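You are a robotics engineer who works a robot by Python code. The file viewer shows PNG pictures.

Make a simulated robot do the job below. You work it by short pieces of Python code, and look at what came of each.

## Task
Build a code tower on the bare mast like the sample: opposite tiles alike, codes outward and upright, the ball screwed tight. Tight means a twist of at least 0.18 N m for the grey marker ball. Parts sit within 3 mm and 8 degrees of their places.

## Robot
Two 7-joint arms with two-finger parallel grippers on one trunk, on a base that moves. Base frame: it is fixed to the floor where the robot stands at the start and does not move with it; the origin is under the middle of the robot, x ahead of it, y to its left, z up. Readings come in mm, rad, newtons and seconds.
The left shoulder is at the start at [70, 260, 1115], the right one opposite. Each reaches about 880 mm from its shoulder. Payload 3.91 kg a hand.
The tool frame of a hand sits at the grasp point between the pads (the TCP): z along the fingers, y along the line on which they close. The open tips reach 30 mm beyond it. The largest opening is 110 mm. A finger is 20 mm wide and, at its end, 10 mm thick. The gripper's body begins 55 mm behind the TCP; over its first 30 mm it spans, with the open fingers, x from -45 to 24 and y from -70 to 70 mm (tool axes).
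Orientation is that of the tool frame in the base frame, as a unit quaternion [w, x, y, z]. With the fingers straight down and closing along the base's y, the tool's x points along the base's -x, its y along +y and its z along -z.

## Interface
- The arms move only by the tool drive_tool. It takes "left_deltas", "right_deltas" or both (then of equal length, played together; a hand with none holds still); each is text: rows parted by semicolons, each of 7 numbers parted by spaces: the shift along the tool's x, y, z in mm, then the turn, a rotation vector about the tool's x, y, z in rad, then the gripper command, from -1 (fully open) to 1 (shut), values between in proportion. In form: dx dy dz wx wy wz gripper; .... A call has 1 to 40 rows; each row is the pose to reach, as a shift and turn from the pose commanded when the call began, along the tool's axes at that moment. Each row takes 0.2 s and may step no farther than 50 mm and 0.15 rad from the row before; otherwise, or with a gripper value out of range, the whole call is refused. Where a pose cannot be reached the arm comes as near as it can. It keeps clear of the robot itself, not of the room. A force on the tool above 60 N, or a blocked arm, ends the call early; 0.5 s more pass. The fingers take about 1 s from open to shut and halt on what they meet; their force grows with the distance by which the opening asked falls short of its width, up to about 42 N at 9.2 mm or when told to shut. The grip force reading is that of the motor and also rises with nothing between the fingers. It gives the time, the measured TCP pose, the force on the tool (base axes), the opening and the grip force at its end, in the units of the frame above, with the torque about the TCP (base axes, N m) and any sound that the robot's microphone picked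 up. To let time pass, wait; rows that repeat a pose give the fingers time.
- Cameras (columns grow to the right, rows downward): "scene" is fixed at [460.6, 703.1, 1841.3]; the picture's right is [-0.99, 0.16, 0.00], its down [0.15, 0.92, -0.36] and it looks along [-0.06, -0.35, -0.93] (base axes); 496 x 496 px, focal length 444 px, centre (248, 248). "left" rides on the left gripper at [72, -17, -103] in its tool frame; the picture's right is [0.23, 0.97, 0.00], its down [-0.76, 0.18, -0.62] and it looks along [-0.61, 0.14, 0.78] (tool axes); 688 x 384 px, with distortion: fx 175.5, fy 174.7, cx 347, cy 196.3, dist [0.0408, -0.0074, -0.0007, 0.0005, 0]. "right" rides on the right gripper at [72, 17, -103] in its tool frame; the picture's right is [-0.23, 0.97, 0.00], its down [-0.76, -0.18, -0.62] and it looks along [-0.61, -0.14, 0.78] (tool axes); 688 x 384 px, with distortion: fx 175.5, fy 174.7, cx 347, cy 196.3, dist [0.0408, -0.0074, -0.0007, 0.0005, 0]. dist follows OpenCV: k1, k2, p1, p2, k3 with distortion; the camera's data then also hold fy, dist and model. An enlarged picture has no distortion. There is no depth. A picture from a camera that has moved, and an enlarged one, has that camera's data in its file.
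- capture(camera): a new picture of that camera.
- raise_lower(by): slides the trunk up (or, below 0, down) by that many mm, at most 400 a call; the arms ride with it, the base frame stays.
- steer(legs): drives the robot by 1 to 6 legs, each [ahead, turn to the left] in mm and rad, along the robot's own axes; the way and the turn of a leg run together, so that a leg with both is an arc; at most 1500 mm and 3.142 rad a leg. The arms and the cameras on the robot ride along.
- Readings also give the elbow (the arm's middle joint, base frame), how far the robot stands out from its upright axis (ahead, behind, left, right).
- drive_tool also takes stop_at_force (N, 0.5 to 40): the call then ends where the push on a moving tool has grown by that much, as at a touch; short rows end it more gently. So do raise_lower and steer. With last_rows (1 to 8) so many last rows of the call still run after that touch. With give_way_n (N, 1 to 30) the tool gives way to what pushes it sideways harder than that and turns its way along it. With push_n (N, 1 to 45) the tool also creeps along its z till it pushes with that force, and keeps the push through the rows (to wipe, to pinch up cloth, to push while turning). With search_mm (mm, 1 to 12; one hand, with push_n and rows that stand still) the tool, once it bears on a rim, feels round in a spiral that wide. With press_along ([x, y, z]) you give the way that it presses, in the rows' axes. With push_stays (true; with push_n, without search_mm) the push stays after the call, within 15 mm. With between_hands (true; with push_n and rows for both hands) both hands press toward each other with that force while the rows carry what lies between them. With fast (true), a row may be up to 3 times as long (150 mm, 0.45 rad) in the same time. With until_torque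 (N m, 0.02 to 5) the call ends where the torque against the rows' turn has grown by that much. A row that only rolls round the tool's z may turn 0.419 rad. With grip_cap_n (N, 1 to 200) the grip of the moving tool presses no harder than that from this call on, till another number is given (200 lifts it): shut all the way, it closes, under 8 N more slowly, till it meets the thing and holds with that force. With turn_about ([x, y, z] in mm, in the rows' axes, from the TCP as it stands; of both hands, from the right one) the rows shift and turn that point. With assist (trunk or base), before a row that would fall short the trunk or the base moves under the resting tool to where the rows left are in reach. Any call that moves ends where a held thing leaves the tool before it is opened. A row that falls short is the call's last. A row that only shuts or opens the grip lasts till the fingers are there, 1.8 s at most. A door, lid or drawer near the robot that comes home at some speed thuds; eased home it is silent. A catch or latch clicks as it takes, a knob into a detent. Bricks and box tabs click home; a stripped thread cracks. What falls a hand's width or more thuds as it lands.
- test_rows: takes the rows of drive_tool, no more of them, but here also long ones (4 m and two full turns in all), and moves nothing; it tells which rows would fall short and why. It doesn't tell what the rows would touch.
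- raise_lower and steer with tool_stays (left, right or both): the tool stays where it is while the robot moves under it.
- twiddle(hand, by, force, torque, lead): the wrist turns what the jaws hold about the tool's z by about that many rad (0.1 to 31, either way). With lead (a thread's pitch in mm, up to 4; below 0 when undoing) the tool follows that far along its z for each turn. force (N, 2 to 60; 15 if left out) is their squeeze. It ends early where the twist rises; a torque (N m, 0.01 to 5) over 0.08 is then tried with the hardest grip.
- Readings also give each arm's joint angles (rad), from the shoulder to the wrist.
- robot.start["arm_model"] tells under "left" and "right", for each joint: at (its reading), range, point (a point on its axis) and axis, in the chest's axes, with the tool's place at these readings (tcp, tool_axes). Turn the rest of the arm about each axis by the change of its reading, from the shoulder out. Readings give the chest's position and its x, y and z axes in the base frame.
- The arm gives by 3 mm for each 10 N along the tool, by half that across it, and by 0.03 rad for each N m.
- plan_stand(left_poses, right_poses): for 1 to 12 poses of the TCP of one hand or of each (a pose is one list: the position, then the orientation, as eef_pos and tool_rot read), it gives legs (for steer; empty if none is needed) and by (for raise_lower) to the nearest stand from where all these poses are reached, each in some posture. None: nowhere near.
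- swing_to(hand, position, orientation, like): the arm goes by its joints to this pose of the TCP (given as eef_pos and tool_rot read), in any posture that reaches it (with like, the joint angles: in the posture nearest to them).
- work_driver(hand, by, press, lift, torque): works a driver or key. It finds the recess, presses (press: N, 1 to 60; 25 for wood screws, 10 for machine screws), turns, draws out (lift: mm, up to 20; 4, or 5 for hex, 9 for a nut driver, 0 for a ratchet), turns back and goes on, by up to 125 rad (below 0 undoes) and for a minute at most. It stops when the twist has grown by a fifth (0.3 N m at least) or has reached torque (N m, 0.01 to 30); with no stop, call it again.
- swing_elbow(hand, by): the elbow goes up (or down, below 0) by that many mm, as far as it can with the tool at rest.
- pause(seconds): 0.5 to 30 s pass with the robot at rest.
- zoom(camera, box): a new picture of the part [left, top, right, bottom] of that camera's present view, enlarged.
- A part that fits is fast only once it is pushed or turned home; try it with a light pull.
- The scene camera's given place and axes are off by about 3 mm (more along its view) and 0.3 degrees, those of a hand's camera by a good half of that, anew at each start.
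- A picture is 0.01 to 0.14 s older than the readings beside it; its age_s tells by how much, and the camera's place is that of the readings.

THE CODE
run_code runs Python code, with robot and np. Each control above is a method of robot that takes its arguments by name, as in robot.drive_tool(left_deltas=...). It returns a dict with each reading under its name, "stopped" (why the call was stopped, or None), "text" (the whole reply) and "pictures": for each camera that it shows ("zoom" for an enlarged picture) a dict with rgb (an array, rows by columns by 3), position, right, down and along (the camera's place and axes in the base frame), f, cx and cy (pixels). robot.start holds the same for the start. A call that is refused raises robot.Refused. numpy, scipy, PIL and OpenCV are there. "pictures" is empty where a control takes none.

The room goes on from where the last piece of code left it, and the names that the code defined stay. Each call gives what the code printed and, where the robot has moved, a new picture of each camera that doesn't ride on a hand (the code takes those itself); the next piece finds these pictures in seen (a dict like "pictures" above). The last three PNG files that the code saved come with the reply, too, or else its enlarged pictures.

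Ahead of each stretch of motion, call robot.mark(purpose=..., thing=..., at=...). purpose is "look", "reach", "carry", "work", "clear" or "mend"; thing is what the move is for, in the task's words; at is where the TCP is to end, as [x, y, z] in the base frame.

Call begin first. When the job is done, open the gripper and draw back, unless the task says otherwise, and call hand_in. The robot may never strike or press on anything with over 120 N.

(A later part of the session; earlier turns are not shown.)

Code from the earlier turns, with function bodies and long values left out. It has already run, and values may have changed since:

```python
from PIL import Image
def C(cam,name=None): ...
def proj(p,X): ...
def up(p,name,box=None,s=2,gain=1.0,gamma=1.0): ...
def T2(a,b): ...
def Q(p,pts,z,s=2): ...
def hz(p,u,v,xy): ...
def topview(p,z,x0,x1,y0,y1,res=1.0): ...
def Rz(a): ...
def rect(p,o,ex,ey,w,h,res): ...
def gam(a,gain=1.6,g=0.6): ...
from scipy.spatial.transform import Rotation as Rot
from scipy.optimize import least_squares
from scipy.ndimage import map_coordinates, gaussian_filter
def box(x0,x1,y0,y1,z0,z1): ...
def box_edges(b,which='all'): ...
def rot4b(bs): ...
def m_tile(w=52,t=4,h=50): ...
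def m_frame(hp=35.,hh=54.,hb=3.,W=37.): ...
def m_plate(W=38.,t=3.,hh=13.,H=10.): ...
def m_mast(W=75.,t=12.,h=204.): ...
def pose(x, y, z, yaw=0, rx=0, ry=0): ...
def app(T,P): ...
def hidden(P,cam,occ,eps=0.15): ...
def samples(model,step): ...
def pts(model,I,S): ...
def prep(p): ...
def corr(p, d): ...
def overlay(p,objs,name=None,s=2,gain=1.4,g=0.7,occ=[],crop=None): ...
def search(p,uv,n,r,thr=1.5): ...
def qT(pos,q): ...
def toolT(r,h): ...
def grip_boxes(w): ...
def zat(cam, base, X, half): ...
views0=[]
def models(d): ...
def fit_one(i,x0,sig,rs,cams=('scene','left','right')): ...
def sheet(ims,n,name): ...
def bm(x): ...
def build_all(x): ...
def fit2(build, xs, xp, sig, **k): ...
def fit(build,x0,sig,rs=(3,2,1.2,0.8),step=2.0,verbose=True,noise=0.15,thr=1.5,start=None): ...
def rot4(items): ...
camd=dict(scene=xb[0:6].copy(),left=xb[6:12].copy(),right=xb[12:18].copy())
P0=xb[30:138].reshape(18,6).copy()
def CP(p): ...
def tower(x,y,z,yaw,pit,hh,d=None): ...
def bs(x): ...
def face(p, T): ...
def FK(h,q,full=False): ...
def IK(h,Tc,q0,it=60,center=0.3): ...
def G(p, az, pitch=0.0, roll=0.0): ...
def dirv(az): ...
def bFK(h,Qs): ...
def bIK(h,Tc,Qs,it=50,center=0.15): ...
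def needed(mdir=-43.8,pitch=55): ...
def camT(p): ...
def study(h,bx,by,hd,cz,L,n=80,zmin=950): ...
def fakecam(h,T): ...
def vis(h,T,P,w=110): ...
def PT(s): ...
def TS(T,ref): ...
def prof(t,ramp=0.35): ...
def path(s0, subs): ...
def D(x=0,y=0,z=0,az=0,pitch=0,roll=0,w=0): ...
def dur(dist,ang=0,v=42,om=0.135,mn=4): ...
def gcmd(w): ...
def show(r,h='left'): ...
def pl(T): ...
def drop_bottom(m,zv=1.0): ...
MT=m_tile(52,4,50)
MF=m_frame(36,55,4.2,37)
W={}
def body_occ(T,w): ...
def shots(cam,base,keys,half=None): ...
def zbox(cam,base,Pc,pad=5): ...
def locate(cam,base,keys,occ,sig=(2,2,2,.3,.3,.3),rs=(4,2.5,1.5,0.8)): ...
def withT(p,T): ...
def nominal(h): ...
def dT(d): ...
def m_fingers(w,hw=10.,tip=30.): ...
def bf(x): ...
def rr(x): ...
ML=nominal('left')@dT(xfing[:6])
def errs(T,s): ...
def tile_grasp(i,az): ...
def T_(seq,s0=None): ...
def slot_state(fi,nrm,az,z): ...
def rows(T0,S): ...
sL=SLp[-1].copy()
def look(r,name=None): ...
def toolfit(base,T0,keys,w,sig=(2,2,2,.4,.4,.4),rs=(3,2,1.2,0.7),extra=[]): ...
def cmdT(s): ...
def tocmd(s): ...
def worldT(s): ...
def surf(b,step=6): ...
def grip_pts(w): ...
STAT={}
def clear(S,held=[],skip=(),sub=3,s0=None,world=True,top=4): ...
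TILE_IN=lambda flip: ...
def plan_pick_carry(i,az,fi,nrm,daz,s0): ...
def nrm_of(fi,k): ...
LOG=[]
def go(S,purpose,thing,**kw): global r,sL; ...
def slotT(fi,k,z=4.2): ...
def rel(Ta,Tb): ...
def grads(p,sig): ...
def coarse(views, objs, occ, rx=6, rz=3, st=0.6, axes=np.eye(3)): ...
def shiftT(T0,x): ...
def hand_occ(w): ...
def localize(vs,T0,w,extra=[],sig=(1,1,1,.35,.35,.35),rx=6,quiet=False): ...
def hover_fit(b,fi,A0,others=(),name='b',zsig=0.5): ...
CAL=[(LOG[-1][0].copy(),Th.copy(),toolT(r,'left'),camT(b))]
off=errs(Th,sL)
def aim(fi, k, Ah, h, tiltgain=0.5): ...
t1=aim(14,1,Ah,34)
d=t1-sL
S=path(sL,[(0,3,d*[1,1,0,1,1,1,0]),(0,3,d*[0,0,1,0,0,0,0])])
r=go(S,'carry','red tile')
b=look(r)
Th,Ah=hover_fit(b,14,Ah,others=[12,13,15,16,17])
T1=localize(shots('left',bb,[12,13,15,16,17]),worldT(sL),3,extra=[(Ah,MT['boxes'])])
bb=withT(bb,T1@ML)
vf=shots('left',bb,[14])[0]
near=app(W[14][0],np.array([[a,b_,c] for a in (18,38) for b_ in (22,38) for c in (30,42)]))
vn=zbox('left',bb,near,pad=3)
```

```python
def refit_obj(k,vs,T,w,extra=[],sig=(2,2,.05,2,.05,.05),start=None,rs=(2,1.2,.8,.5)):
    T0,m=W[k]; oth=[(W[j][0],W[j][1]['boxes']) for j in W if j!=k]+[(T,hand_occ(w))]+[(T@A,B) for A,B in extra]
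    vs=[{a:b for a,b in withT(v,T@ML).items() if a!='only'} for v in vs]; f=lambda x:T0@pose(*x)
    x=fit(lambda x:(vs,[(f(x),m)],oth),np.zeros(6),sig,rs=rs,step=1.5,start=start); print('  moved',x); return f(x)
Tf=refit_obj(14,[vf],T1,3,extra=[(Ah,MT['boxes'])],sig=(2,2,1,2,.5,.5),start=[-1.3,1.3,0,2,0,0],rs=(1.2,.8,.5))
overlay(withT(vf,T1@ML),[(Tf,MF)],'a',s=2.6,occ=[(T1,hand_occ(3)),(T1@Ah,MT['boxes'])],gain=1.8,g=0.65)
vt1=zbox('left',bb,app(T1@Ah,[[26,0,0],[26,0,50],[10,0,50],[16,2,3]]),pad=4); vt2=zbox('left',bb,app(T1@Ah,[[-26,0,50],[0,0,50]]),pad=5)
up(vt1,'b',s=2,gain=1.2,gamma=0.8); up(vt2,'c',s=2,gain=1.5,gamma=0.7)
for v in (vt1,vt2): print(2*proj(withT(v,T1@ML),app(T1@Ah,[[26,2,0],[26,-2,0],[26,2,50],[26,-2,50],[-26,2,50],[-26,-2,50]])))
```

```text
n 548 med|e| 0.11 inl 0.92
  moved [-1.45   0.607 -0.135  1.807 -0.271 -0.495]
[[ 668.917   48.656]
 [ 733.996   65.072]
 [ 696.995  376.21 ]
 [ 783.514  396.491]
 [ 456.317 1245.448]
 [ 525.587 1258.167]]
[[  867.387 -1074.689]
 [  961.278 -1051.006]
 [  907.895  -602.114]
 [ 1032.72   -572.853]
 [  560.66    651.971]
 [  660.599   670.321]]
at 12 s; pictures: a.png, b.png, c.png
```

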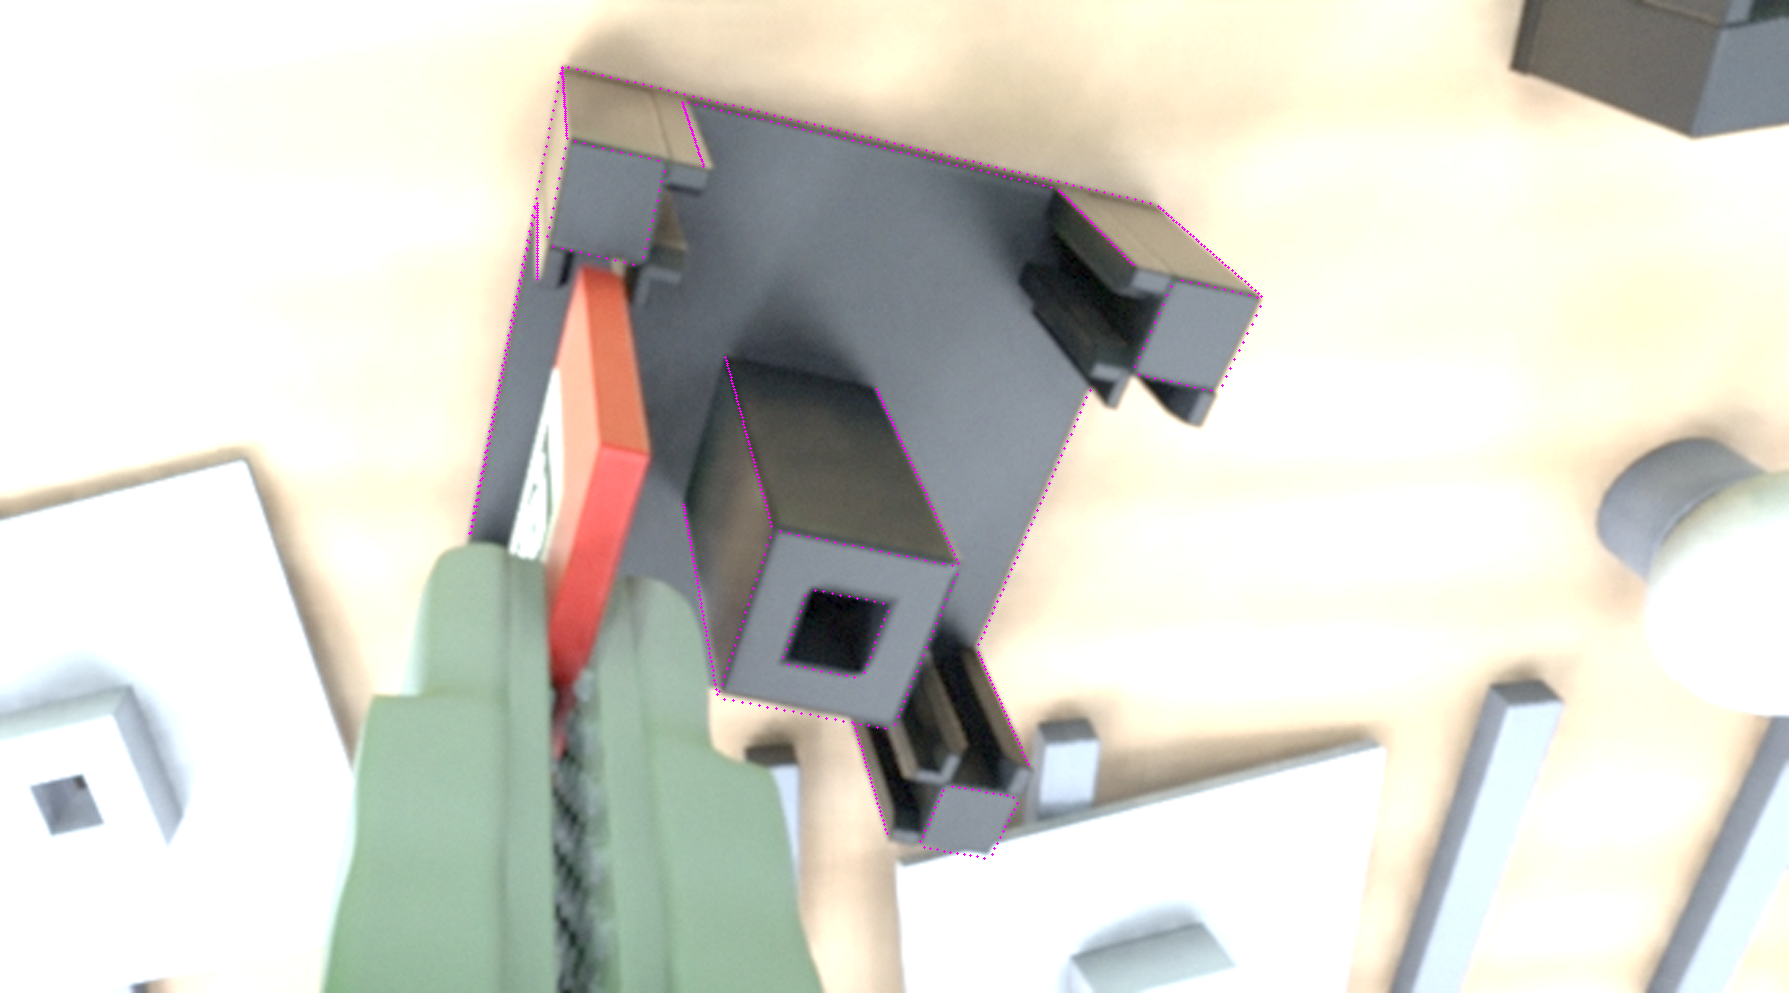

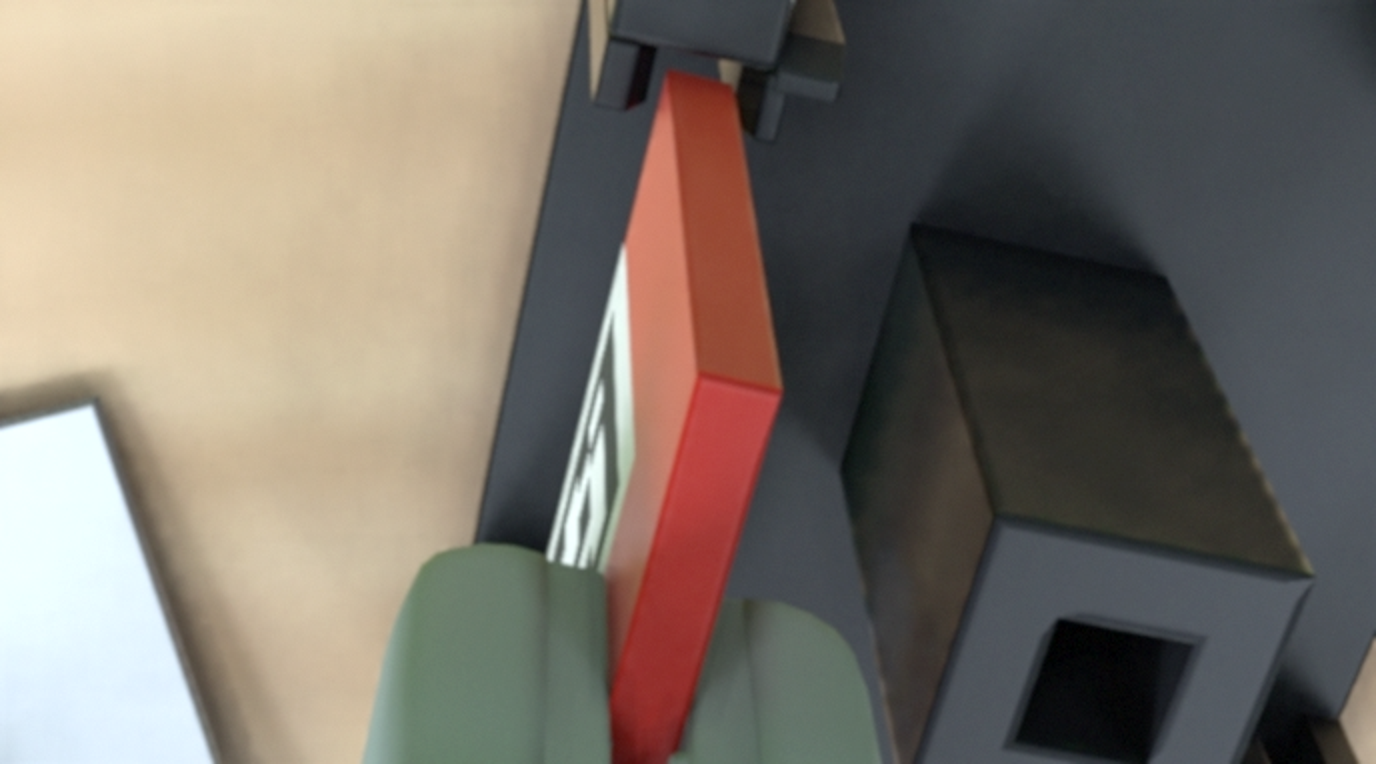

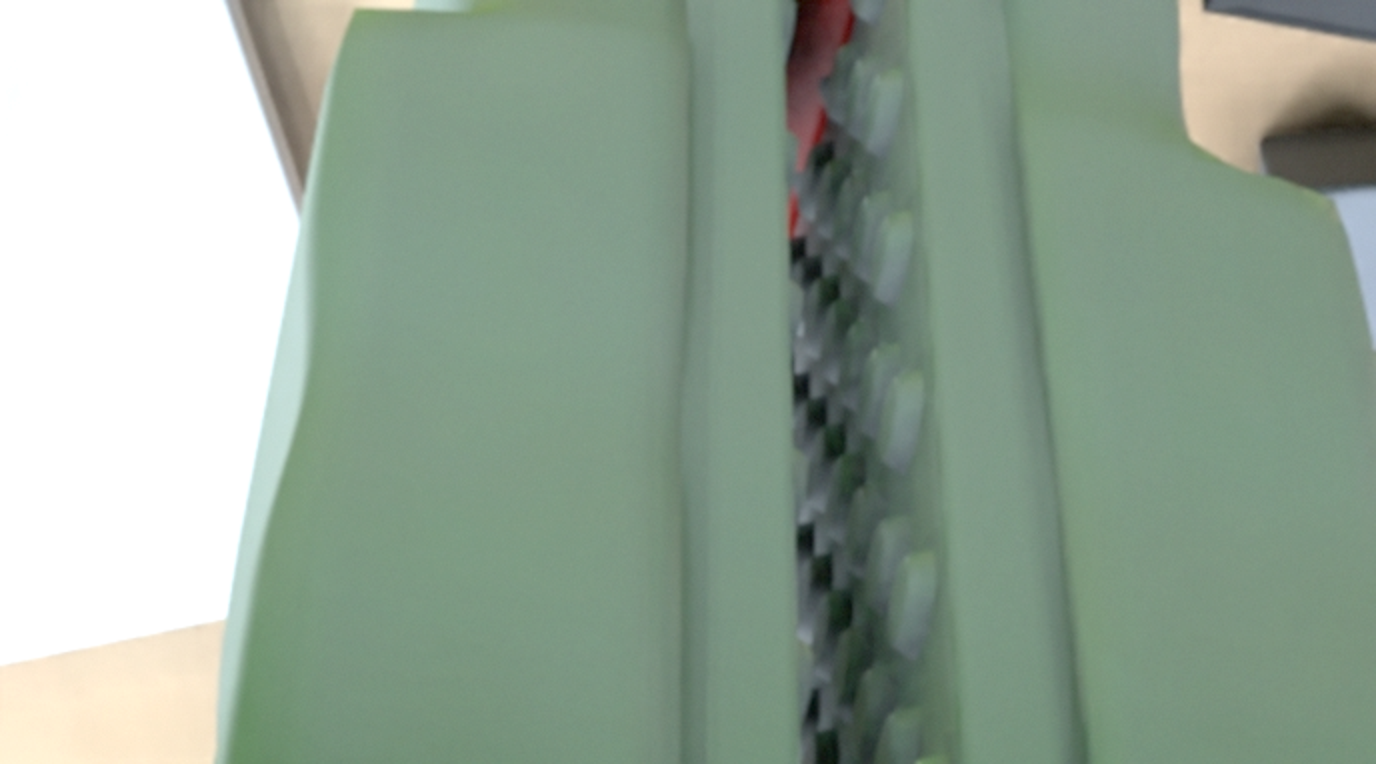

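```python
v=withT(vt1,ML)
vt3=zbox('left',bb,app(T1@Ah,[[26,0,0],[26,0,50],[14,2,36]]),pad=2)
for Ht in (47,48,49,50):
    Pm=np.array([[26,2,50-Ht],[26,-2,50-Ht],[26,2,50],[26,-2,50],[16.1,2,36.5],[16.1,2,4.25]]); uv=np.array([[668,70],[733,87],[699,374.5],[784,393],[633,462],[625,246]])/2
    f=lambda x:TILE_IN(0)@pose(0,0,42)@dT(x)@pose(0,0,-42)
    s=least_squares(lambda x:np.r_[(proj(v,app(f(x),Pm))-uv).ravel()/0.7,x[3]/0.2,x[5]/0.2,x[2]/10],np.zeros(6)); print(Ht,s.x,(s.fun[:12]*0.7).round(1),np.sqrt(np.diag(np.linalg.inv(s.jac.T@s.jac))))
print(r['text'])
```

```text
47 [ 1.949  0.804  2.872 -0.299  1.063 -0.147] [-1.   0.2  0.  -0.1 -1.1 -0.4  0.7  0.6  1.3 -0.2  0.  -0.2] [0.297 0.136 0.813 0.083 0.114 0.173]
48 [ 1.381  0.631  1.451 -0.316  1.117 -0.255] [-0.9 -0.3 -0.5 -0.5 -0.9 -0.3  0.2  0.6  1.6 -0.5  0.4  0.8] [0.304 0.138 0.832 0.083 0.115 0.174]
49 [ 0.82   0.459  0.051 -0.335  1.173 -0.358] [-0.9 -0.7 -0.9 -1.  -0.7 -0.2 -0.2  0.7  1.9 -0.7  0.7  1.9] [0.312 0.14  0.852 0.083 0.116 0.174]
50 [ 0.269  0.29  -1.328 -0.355  1.232 -0.458] [-0.8 -1.1 -1.3 -1.4 -0.6 -0.1 -0.5  0.7  2.3 -1.   1.   2.9] [0.319 0.143 0.871 0.083 0.117 0.175]
time: 12.1
left_eef_pos: [529.3, 673.4, 866.2]
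left_tool_rot: [0.0, 0.972, 0.234, 0.001]
left_contact_force: [-0.5, 0.6, -0.1]
left_wrist_torque: [-0.02, -0.01, 0.0]
left_grip_width: 2.9
left_finger_force: 42.0
left_joint angles: [-0.356, 2.065, -0.337, 1.665, -0.801, 0.394, -0.838]
left_elbow: [336.6, 600.4, 1265.5]
right_eef_pos: [544.0, -239.7, 1113.6]
right_tool_rot: [-0.002, 0.13, 0.992, -0.001]
right_contact_force: [-0.8, -0.7, 1.4]
right_wrist_torque: [0.02, 0.01, -0.01]
right_grip_width: 110.2
right_finger_force: 0.1
right_joint angles: [2.594, 0.651, -1.909, 2.278, -1.279, 0.808, -2.845]
right_elbow: [428.1, -465.2, 1382.0]
left joints allow a turn about the tool's z of: [2.443, -4.014]
trunk travel left (down, up): [-625.0, 315.0]
robot x, y, heading: [178.2, 2.0, 0.003]
stands out: [433.0, 284.0, 746.0, 540.0]
chest position: [181.6, 1.1, 1116.3]
chest axes: [[1.0, 0.002, -0.0002], [-0.002, 1.0, -0.0001], [0.0002, 0.0001, 1.0]]
at 12 s; pictures: none, as the robot has not moved
```

```python
scn=C('scene'); scn['cam']='scene'
za_=zat('scene',scn,[548,649,800],34); overlay(CP(za_),[tuple(W[14])],'a',s=2,gain=1.8,g=0.65)
zb_=zat('scene',scn,[560,387,770],18); up(zb_,'b',s=1.6,gain=1.3,gamma=0.8)
```

```text
at 12 s; pictures: a.png, b.png
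```

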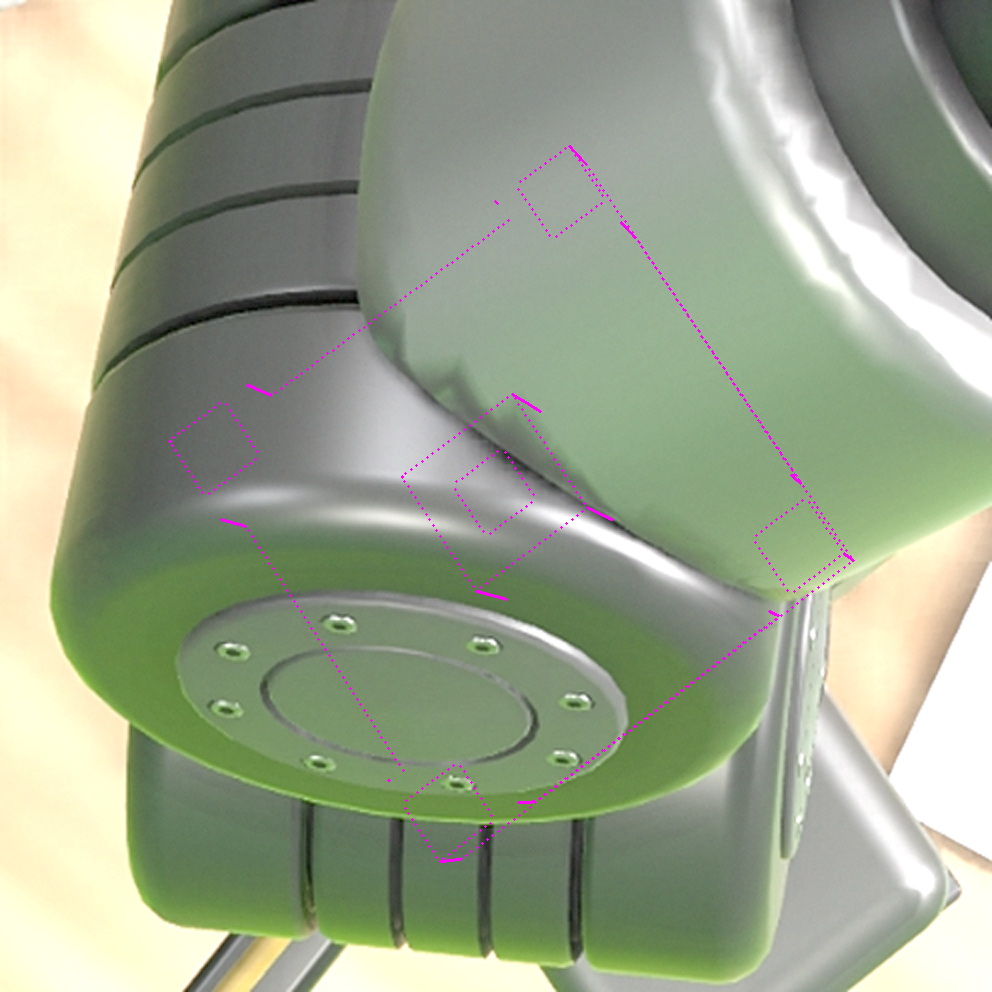

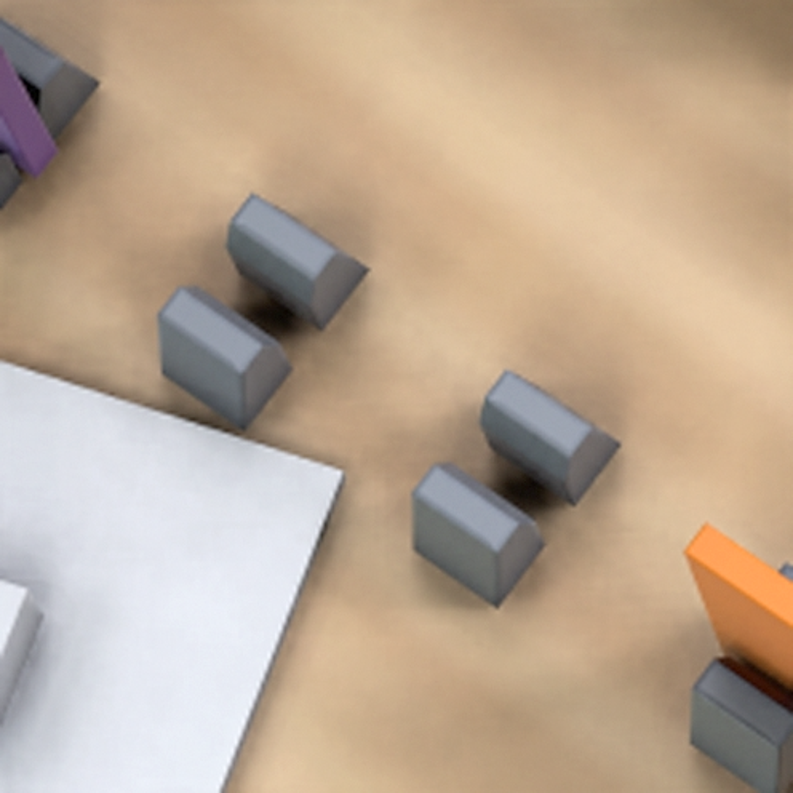

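```python
objs=[tuple(v) for v in W.values()]
old=hover_fit.vs[0]; Told=CAL[0][1]
strip=lambda v:{a:b for a,b in v.items() if a!='only'}
i1=overlay(withT(strip(old),Told@ML),objs,None,s=2.6,occ=[(Told,hand_occ(3))],gain=1.1,g=0.7); Image.fromarray(i1).save('a.png')
i2=overlay(withT(strip(vf),T1@ML),objs,None,s=2.6,occ=[(T1,hand_occ(3))],gain=1.1,g=0.7); Image.fromarray(i2).save('b.png')
for p in (old,vf): print({a:b for a,b in p.items() if a in('f','cx','cy','position','age_s')})
```

```text
Traceback (most recent call last):
  File "code43", line 3, in <module>
    old=hover_fit.vs[0]; Told=CAL[0][1]
        ^^^^^^^^^^^^
AttributeError: 'function' object has no attribute 'vs'
at 12 s; pictures: none, as the robot has not moved
```

```python
objs=[tuple(v) for v in W.values()]
strip=lambda v:{a:b for a,b in v.items() if a!='only'}
i2=overlay(withT(strip(vf),T1@ML),objs,None,s=2.6,occ=[(T1,hand_occ(3))],gain=1.1,g=0.7); Image.fromarray(i2).save('b.png')
bl=look(r); overlay(withT(bl,T1@ML),objs,'a',s=4.5,occ=[(T1,hand_occ(3))],gain=1.1,g=0.7,crop=(240,40,640,260));
print({a:b for a,b in vf.items() if a in('f','cx','cy','position','age_s')})
```

```text
{'position': array([587.3, 719.7, 971.8]), 'f': 598.7, 'cx': 202.8, 'cy': 348.8, 'age_s': 0.035}
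at 12 s; pictures: b.png, a.png
```

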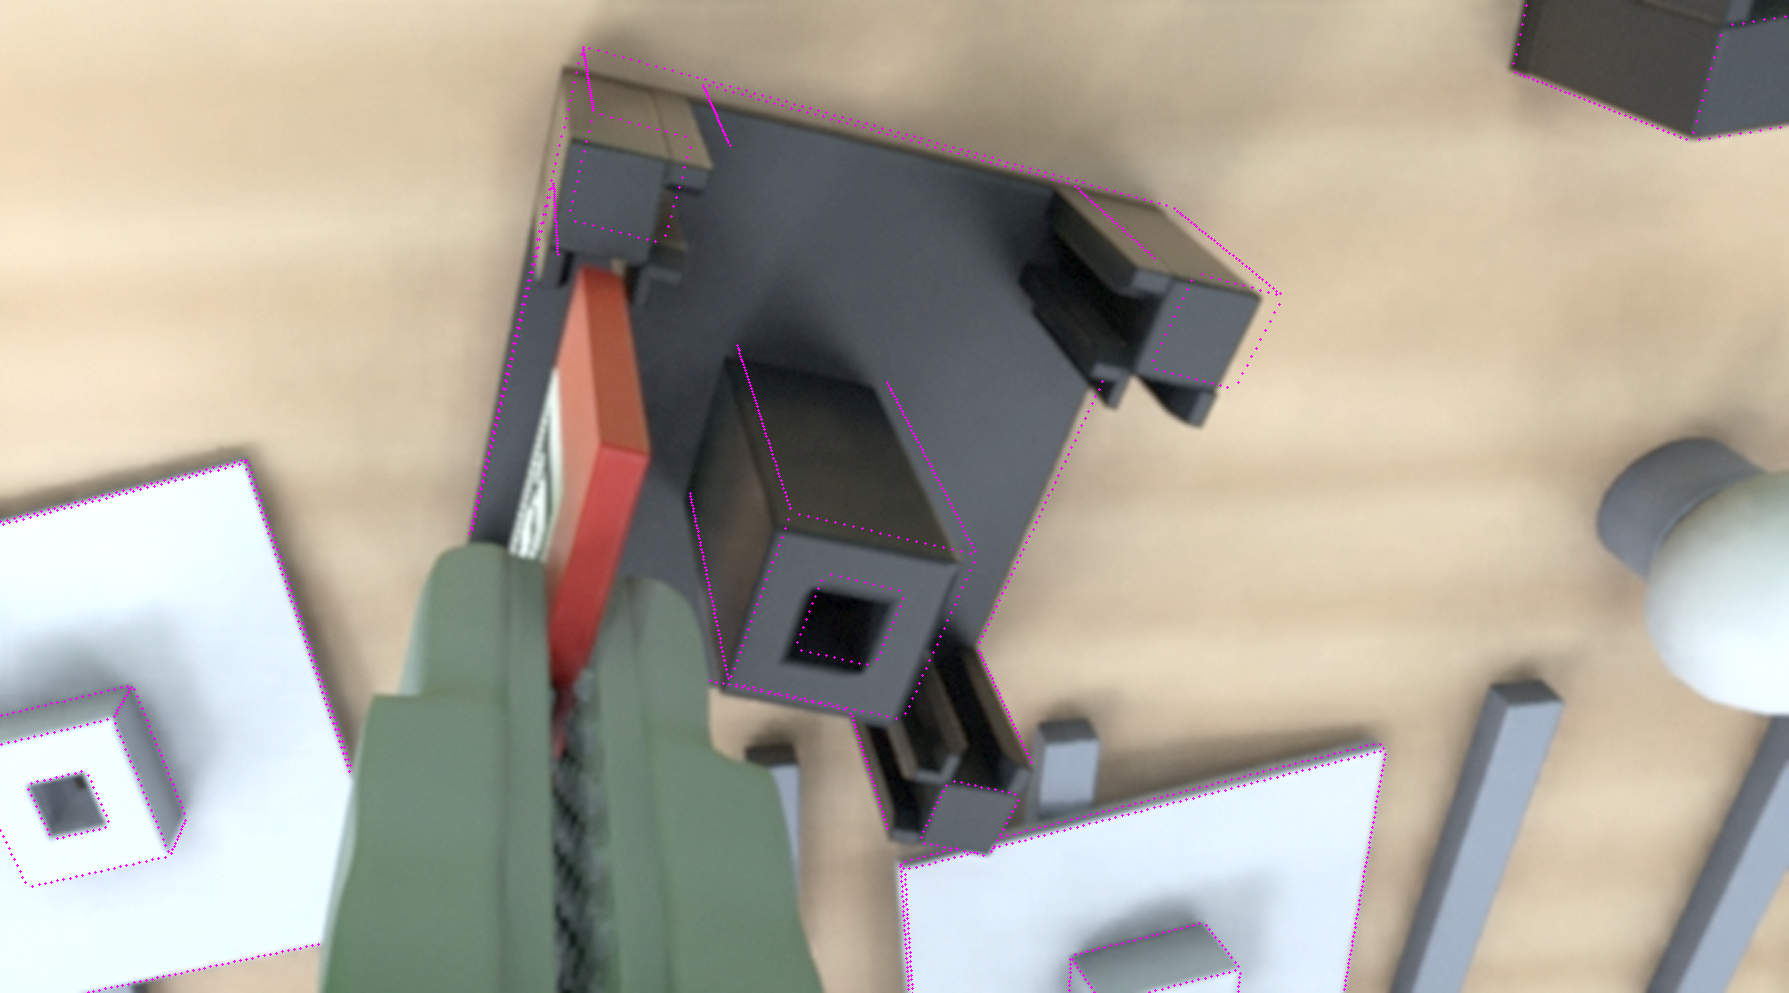

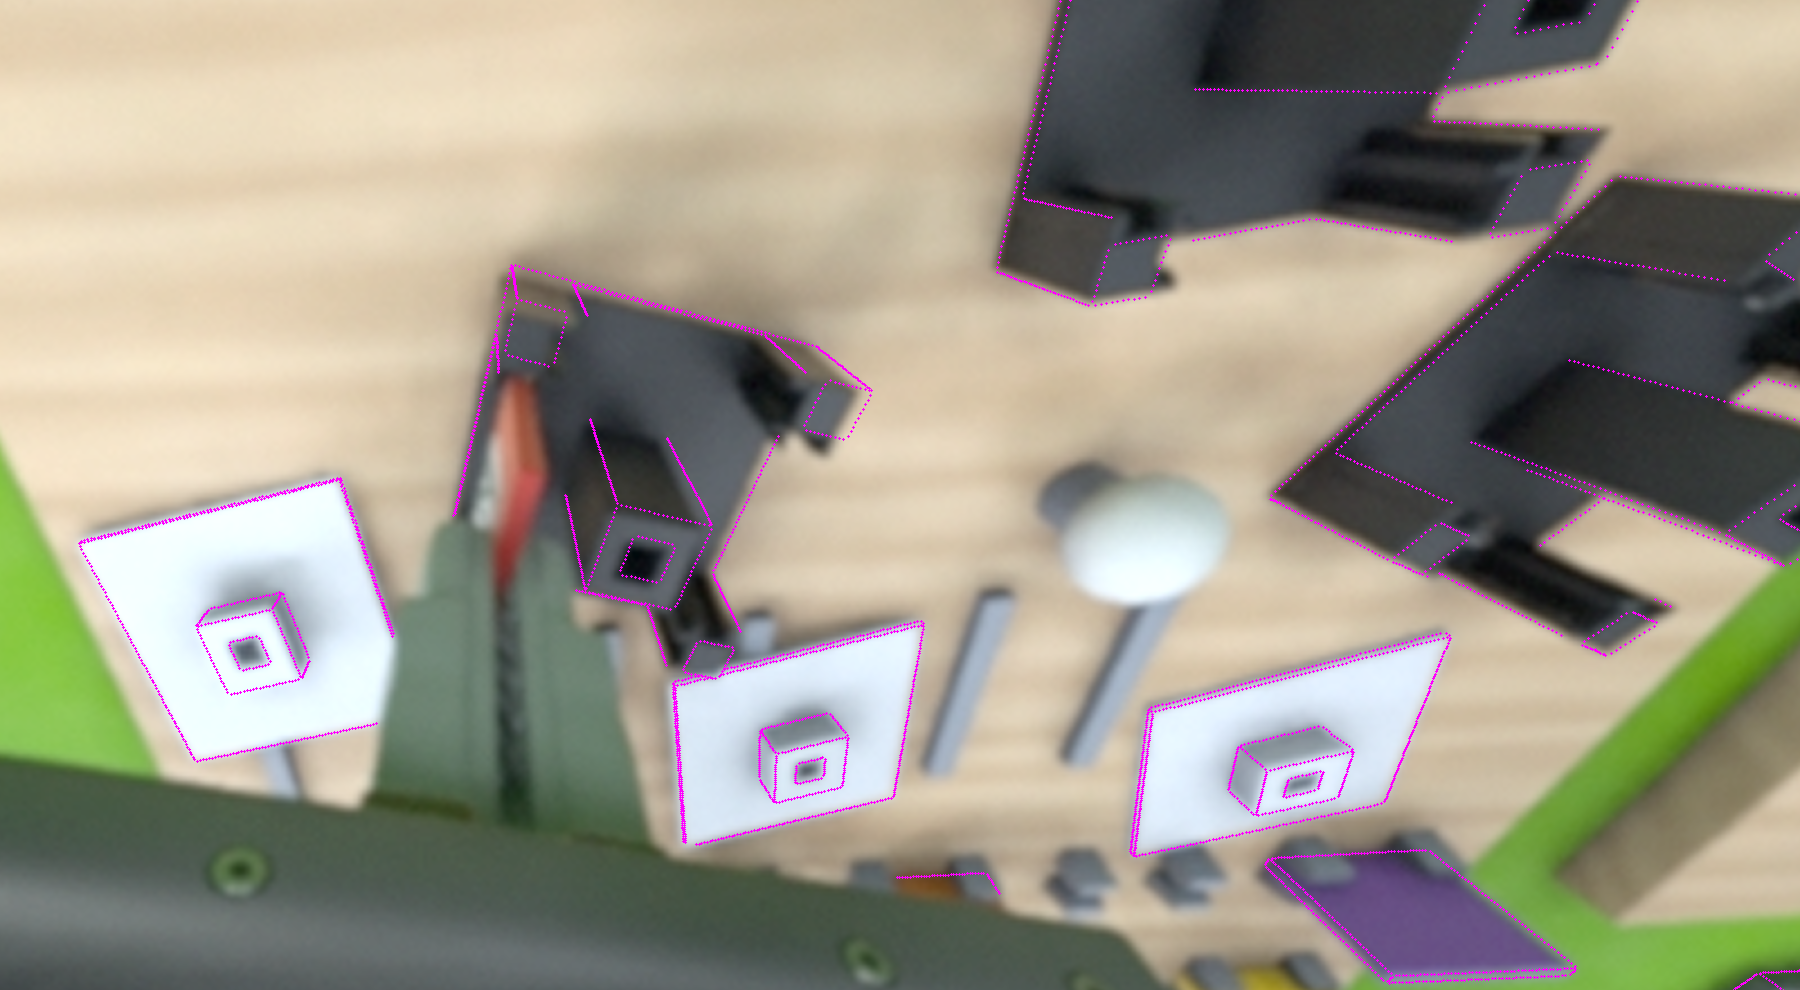

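```python
W[14][0]=refit_obj(14,[vf],T1,3,extra=[(Ah,MT['boxes'])],start=[-1.45,.6,0,1.8,0,0],rs=(1,.6,.4))
# tile: 49 tall, kept with its top at 50; code border as extra edges
def m_tile2():
    b=box(-26,26,-2,2,1,50); E=box_edges(b)
    for h in (16.1,12.9):
        zc=20.4; c=[(-h,2.05,zc-h),(h,2.05,zc-h),(h,2.05,zc+h),(-h,2.05,zc+h)]; E+=[np.array([c[i],c[(i+1)%4]]) for i in range(4)]
    return dict(boxes=[b],edges=E)
MT2=m_tile2()
ims=[]
for x in ([0.82,0.46,0.05,-.33,1.17,-.36],[-1.6,-0.4,-7,-.33,0,-.36]):
    A=TILE_IN(0)@pose(0,0,42)@dT(x)@pose(0,0,-42)
    ims.append(rect(withT(vt1,ML),app(A,[0,2,25.5]),-A[:3,0],-A[:3,2],56,52,0.1)); print(rel(slotT(14,1),T1@A))
q=CP([v for v in views0 if v['cam']=='right' and v['only']==[10]][0]); T=pose(*P0[10]); ims.append(rect(q,app(T,[0,2,24.5]),-T[:3,0],-T[:3,2],56,52,0.1))
for im in ims:
    for k in range(20,560,40): im[::4,k]=(0,255,255)
sheet(ims,3,'a')
```

```text
n 546 med|e| 0.16 inl 0.91
  moved [-1.665  0.645 -0.006  1.838 -0.029 -0.034]
[ 0.292  1.001 33.401 -0.25   0.828 -1.76 ]
[-1.248  0.184 26.332 -0.264 -0.342 -1.761]
at 12 s; pictures: a.png
```

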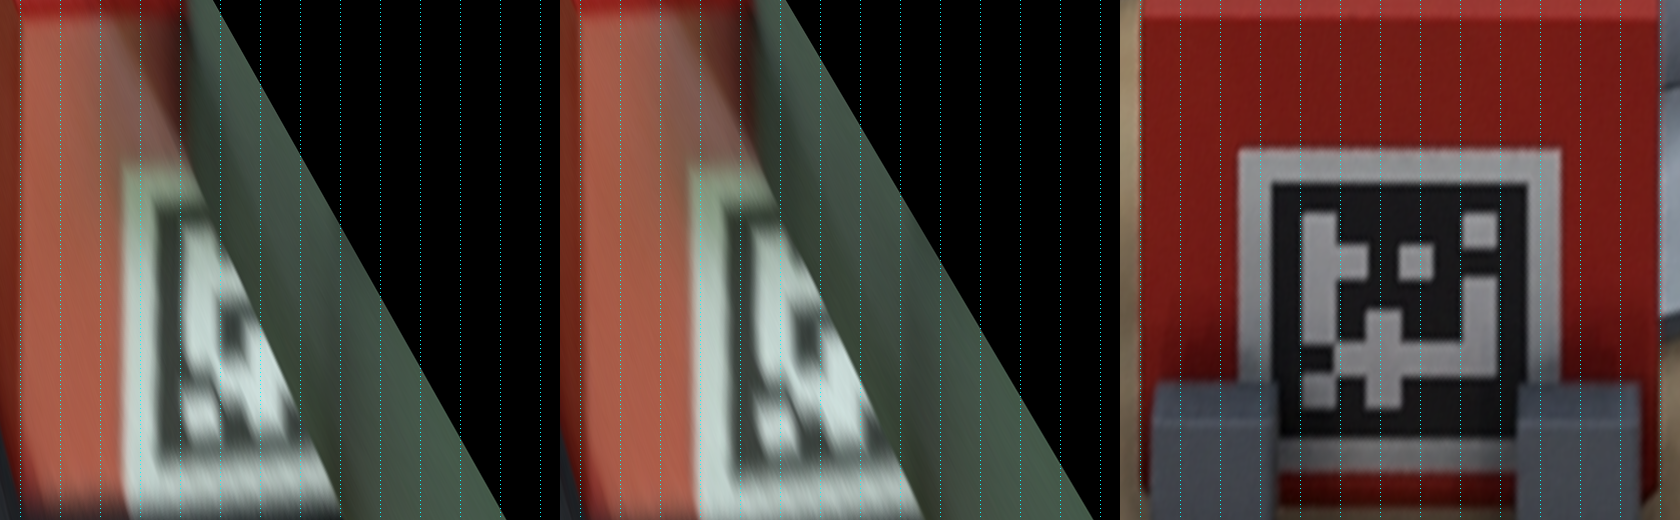

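```python
def m_tile2():
    b=box(-26,26,-2,2,1,50); E=box_edges(b); E+=[e for e in E if abs(e[0][1]-e[1][1])>1]*5
    for h in (16.1,12.9):
        zc=20.4; c=[(-h,2.05,zc-h),(h,2.05,zc-h),(h,2.05,zc+h),(-h,2.05,zc+h)]; E+=[np.array([c[i],c[(i+1)%4]]) for i in (1,3)]
    return dict(boxes=[b],edges=E)
MT2=m_tile2()
def tile_fit(vt,A0,zsig=0.5,search_=True):
    v=withT(strip(vt),ML); oc=[(np.eye(4),hand_occ(3))]; f=lambda x:A0@pose(0,0,42)@dT(x)@pose(0,0,-42); x0=np.zeros(6)
    if search_:
        best=(-1,)
        for ry in np.arange(-2.5,2.6,0.5):
            A=f([0,0,0,0,ry,0]); s=A[:3,:3].T@coarse([v],[(A,MT2)],oc,rx=3,rz=0,st=0.25,axes=A[:3,:3])
            if coarse.q[0]>best[0]: best=(coarse.q[0],s,ry)
        x0=np.r_[best[1][:2],0,0,best[2],0]
    x=fit(lambda x:([v],[(f(x),MT2)],oc),x0,[1,.4,zsig,.25,1,.25],rs=(.8,.5,.35),step=1.0,noise=0.1,thr=1.2,verbose=False)
    print('  tile',x,'n %d med %.2f inl %.2f'%fit.q); return f(x)
def survey(fi,A0,others,name='b',new=True):
    b=look(r); T0=worldT(sL); bb=withT(b,T0@ML); ex=[(A0,[box(-28,28,-3,3,-1,51)])]
    vo=shots('left',bb,[k for k in others if k in W]); vf=shots('left',bb,[fi])
    vt=zbox('left',bb,app(T0@A0,[[a,0,c] for a in (-26,26) for c in (0,50)]),pad=8) 
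    T=localize(vo,T0,3,extra=ex)
    A=tile_fit(vt,A0,search_=new); ex=[(A,[box(-26.3,26.3,-2.3,2.3,0.7,50.3)])]
    oth=[(W[j][0],W[j][1]['boxes']) for j in W if j!=fi]+[(T,hand_occ(3)),(T@A,ex[0][1])]+[tuple(STAT[k]) for k in STAT if k.startswith('in')]
    v=[withT(strip(q),T@ML) for q in vf+[vt]]; F0,m=W[fi]; best=(-1,)
    for yaw in (0,-1.5,1.5,-3,3):
        s=coarse(v[:1],[(F0@pose(0,0,0,yaw),m)],oth,rx=3.6,rz=0,st=0.4)
        if coarse.q[0]>best[0]+0.03: best=(coarse.q[0],F0[:3,:3].T@s,yaw)
    x=fit(lambda x:(v,[(F0@pose(*x),m)],oth),[*best[1][:2],0,best[2],0,0],[1,1,.3,1,.05,.05],rs=(1,.7,.5,.35),step=1.5,noise=0.1,verbose=False)
    F=F0@pose(*x); print('  frame',x,'n %d med %.2f inl %.2f'%fit.q)
    if name: sheet([overlay(q,[(T@A,MT2),(F,m)],None,s=1.4,occ=oth[:-1] if False else [o for o in oth if o[1] is not ex[0][1]],gain=1.5,g=0.65) for q in v],2,name)
    CAL.append((sL.copy(),T.copy(),toolT(r,'left'),camT(b))); print('  off',errs(T,sL),'was',off)
    return T,A,F
Th,Ah,F=survey(14,TILE_IN(0),[12,13,15,16,17]); W[14][0]=F; off=errs(Th,sL); print(rel(slotT(14,1),Th@Ah))
```

```text
coarse [-1.8  0.6 -1. ] (np.float64(3.08), np.float64(2.48)) fit n 1547 med 0.13 inl 0.94 [(12, 0.17), (13, 0.12), (15, 0.12), (16, 0.16), (17, 0.12)]
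  tile [ 0.74   0.552  0.086 -0.371  0.968 -0.679] n 277 med 0.05 inl 1.00
  frame [-0. -0.  0.  0.  0.  0.] n 948 med 0.13 inl 0.92
  off [-1.067  1.403  0.694  0.209  0.061  0.094] was [ 1.454  0.707  1.335  0.096  0.393 -0.018]
[ 0.374  1.043 33.441 -0.283  0.624 -2.083]
at 12 s; pictures: b.png
```

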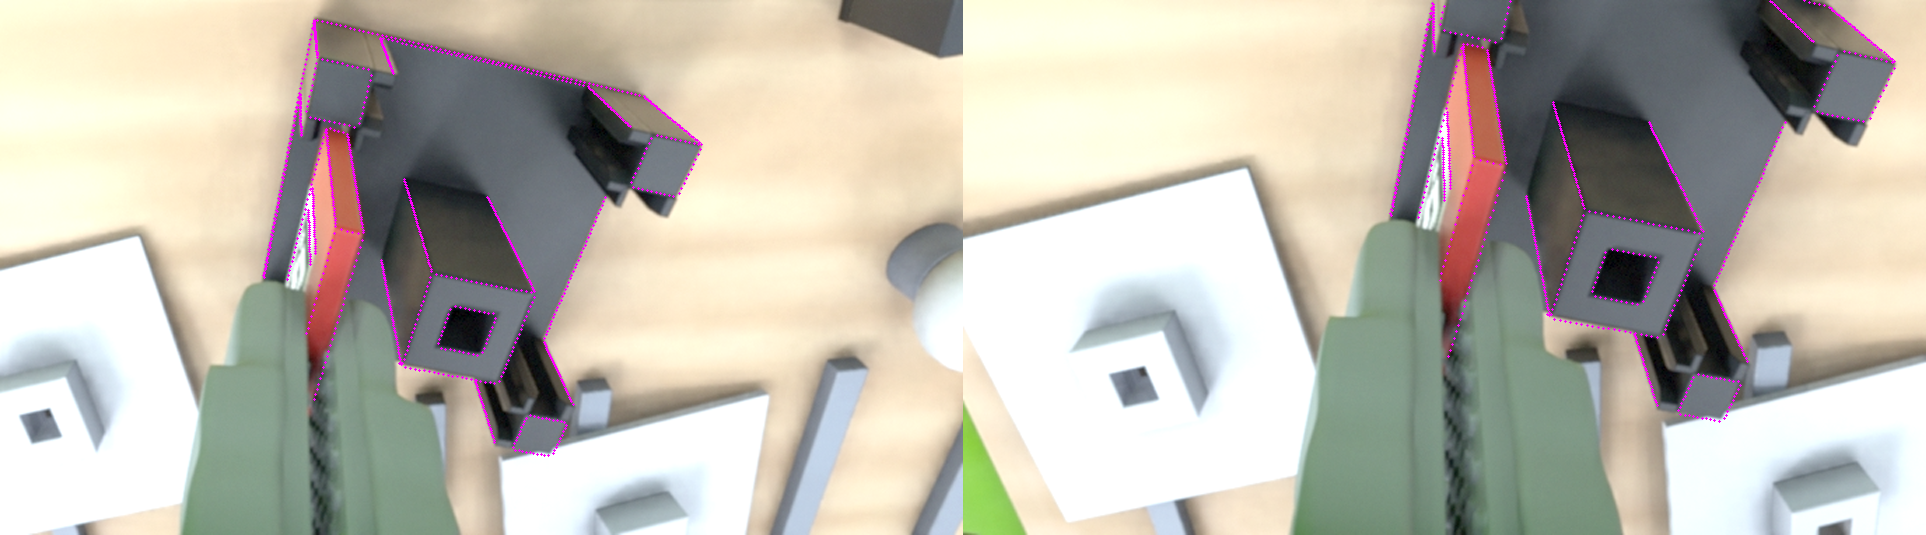

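```python
import scipy.optimize as so
def least_squares(f,x0,**k):
    x0=np.array(x0,float); s=so.least_squares(lambda d:f(x0+d),np.zeros(len(x0)),diff_step=None,**k); s.x=x0+s.x; return s
def tile_fit(vt,A0,zsig=0.5,search_=True):
    v=withT(strip(vt),ML); oc=[(np.eye(4),hand_occ(3))]; f=lambda x:A0@pose(0,0,42)@dT(x)@pose(0,0,-42); x0=np.zeros(6)
    if search_:
        best=(-1,)
        for ry in np.arange(-2.5,2.6,0.5):
            A=f([0,0,0,0,ry,0]); s=A[:3,:3].T@coarse([v],[(A,MT2)],oc,rx=3,rz=0,st=0.25,axes=A[:3,:3])
            if coarse.q[0]>best[0]: best=(coarse.q[0],s,ry)
        x0=np.r_[best[1][:2],0,0,best[2],0]
    x=fit(lambda x:([v],[(f(x),MT2)],oc),x0,[1,.4,zsig,.2,1,.08],rs=(.8,.5,.35),step=1.0,noise=0.1,thr=1.2,verbose=False)
    print('  tile',x,'n %d med %.2f inl %.2f'%fit.q); return f(x)
Th,Ah,F=survey(14,TILE_IN(0),[12,13,15,16,17],name=None); W[14][0]=F; off=errs(Th,sL); e=rel(slotT(14,1),Th@Ah); print(e)
t1=aim(14,1,Ah,e[2],tiltgain=0.8); d=t1-sL; print(d)
r=go(path(sL,[(0,3,d)]),'carry','red tile')
Th,Ah,F=survey(14,Ah,[12,13,15,16,17],new=False); W[14][0]=F; off=errs(Th,sL); e=rel(slotT(14,1),Th@Ah); print(e)
```

```text
coarse [ 0.  0. -0.] (np.float64(3.36), np.float64(2.62)) fit n 1542 med 0.13 inl 0.94 [(12, 0.16), (13, 0.13), (15, 0.12), (16, 0.15), (17, 0.1)]
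  tile [ 0.746  0.347  0.075 -0.335  0.973 -0.129] n 278 med 0.09 inl 1.00
  frame [ 0.002 -0.019  0.052  0.054 -0.073 -0.098] n 944 med 0.11 inl 0.95
  off [-1.118  1.409  0.669  0.2    0.052  0.105] was [-1.067  1.403  0.694  0.209  0.061  0.094]
[ 0.428  0.848 33.392 -0.188  0.724 -1.576]
[-0.44  -1.418 -0.008  1.579  0.569  0.155  0.   ]
t 12.9 stop None pos [530.0, 670.3, 867.6] F [-0.1, -0.1, 0.2] M [-0.01, 0.01, -0.02] w 2.9 gf 41.8
   q [-0.332, 2.058, -0.344, 1.684, -0.805, 0.372, -0.806] elbow [332.1, 600.7, 1265.0] chest [181.7, 1.1, 1116.4] []
  coarse [ 0.6 -1.2 -0. ] (np.float64(3.08), np.float64(2.61)) fit n 1563 med 0.12 inl 0.93 [(12, 0.16), (13, 0.12), (15, 0.11), (16, 0.17), (17, 0.11)]
  tile [ 0.106  0.087  0.198 -0.028 -0.113 -0.114] n 277 med 0.08 inl 1.00
  frame [-0.084 -0.068 -0.126  0.315 -0.072 -0.106] n 933 med 0.11 inl 0.96
  off [-0.943  0.545  0.655  0.139 -0.154 -0.005] was [-1.118  1.409  0.669  0.2    0.052  0.105]
[ 0.417 -0.929 33.74  -0.148 -0.014 -0.539]
at 13 s; pictures: scene, b.png
```

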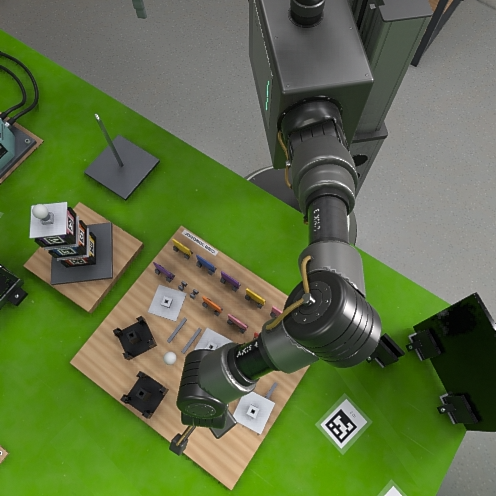

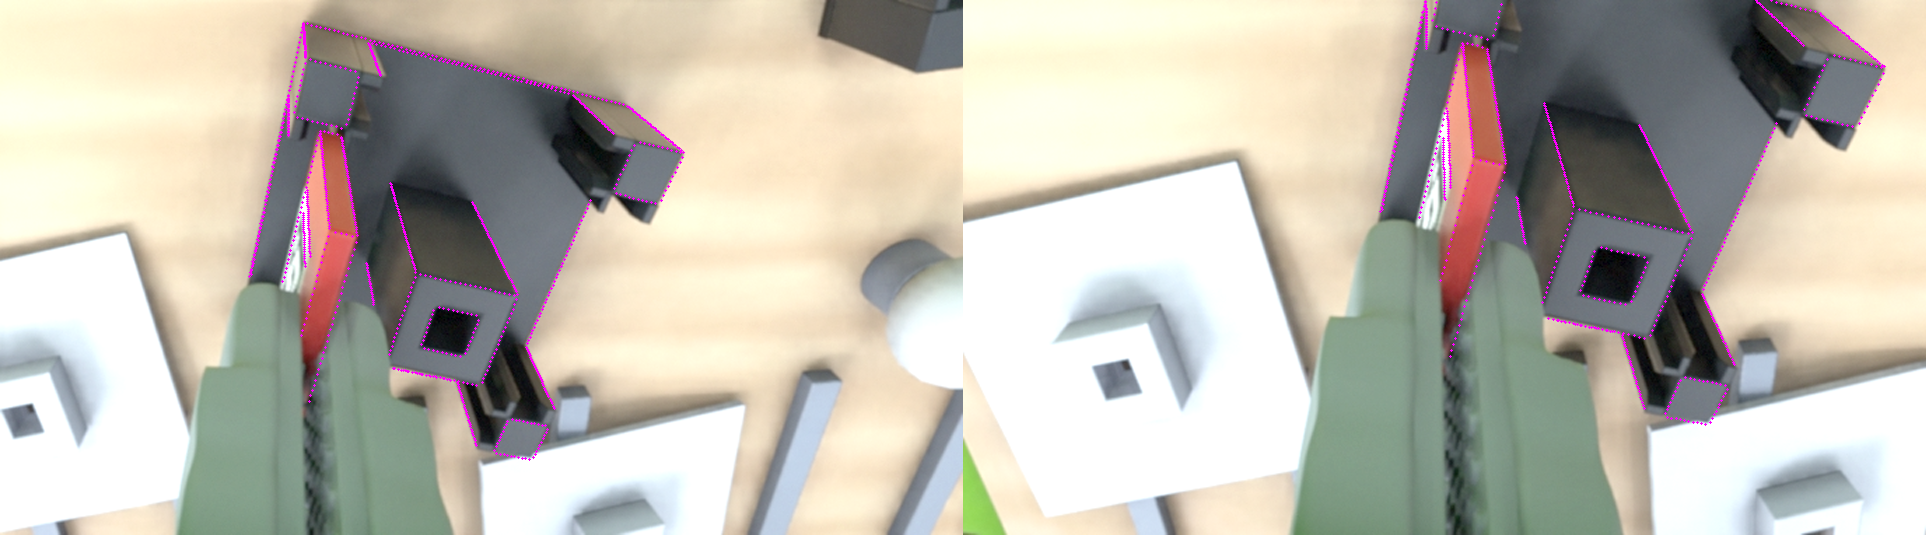

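```python
def insert_rows(fi,k,Ah,gain=0.6,hend=-1.0):
    e=rel(slotT(fi,k),worldT(sL)@Ah); t=aim(fi,k,Ah,e[2],tiltgain=0.5); d=(t-sL)*gain; d[2]=0; d[6]=0
    dz=e[2]-hend; zs=[1.2,3,5.5]; n=int(np.ceil((dz-5.5-3.0)/4.9)); zs+=list(5.5+(dz-8.5)*np.arange(1,n+1)/n)+[dz-1,dz]
    S=np.array([sL+d*min(1,(i+1)/2.)+D(z=-z) for i,z in enumerate(zs)]); return S
S=insert_rows(14,1,Ah); z0=sL[2]; print(S[:,2]-z0)
r=go(S,'carry','red tile',stop_at_force=3); print(r['text'][:300])
Th,Ah2,F=survey(14,Ah,[12,13,15,16,17],new=False); print(rel(F@np.linalg.inv(W[14][0])@slotT(14,1),Th@Ah2))
```

```text
[ -1.2    -3.     -5.5    -9.873 -14.247 -18.62  -22.993 -27.366 -31.74  -33.74  -34.74 ]
t 15.4 stop stopped in row 10 (left hand): the force on the tool changed by as much as was asked; the commanded pose now lies on the row's line, as far along as the tool got pos [529.6, 670.9, 838.0] F [0.6, 0.8, -0.8] M [0.02, 0.04, 0.01] w 2.9 gf 42.4
   q [-0.412, 2.014, -0.304, 1.663, -0.778, 0.33, -0.801] elbow [338.1, 604.6, 1246.1] chest [181.5, 1.0, 1116.3] []
time: 15.4
left_eef_pos: [529.6, 670.9, 838.0]
left_tool_rot: [-0.001, 0.968, 0.251, 0.007]
left_contact_force: [0.6, 0.8, -0.8]
left_wrist_torque: [0.02, 0.04, 0.01]
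left_grip_width: 2.9
left_finger_force: 42.4
left_joint angles: [-0.412, 2.014, -0.304, 1.663, -0.778, 0.33, -0.801]
left_elbow: [338
  coarse [ 3. -3.  3.] (np.float64(1.94), np.float64(1.9)) fit n 764 med 0.18 inl 0.79 [(12, 0.23), (13, 0.16), (15, 0.14), (16, 0.15), (17, 0.27)]
  tile [ 0.149  0.086  0.036  0.124 -0.402 -0.051] n 196 med 0.05 inl 0.99
  frame [ 0.868 -4.481 -1.125  0.218  0.019  0.03 ] n 669 med 0.17 inl 0.86
  off [ 1.646 -2.423  2.765  0.02  -0.448  0.175] was [-0.943  0.545  0.655  0.139 -0.154 -0.005]
[ 0.779  0.266  2.253 -0.244 -0.644 -0.303]
at 15 s; pictures: scene, b.png
```

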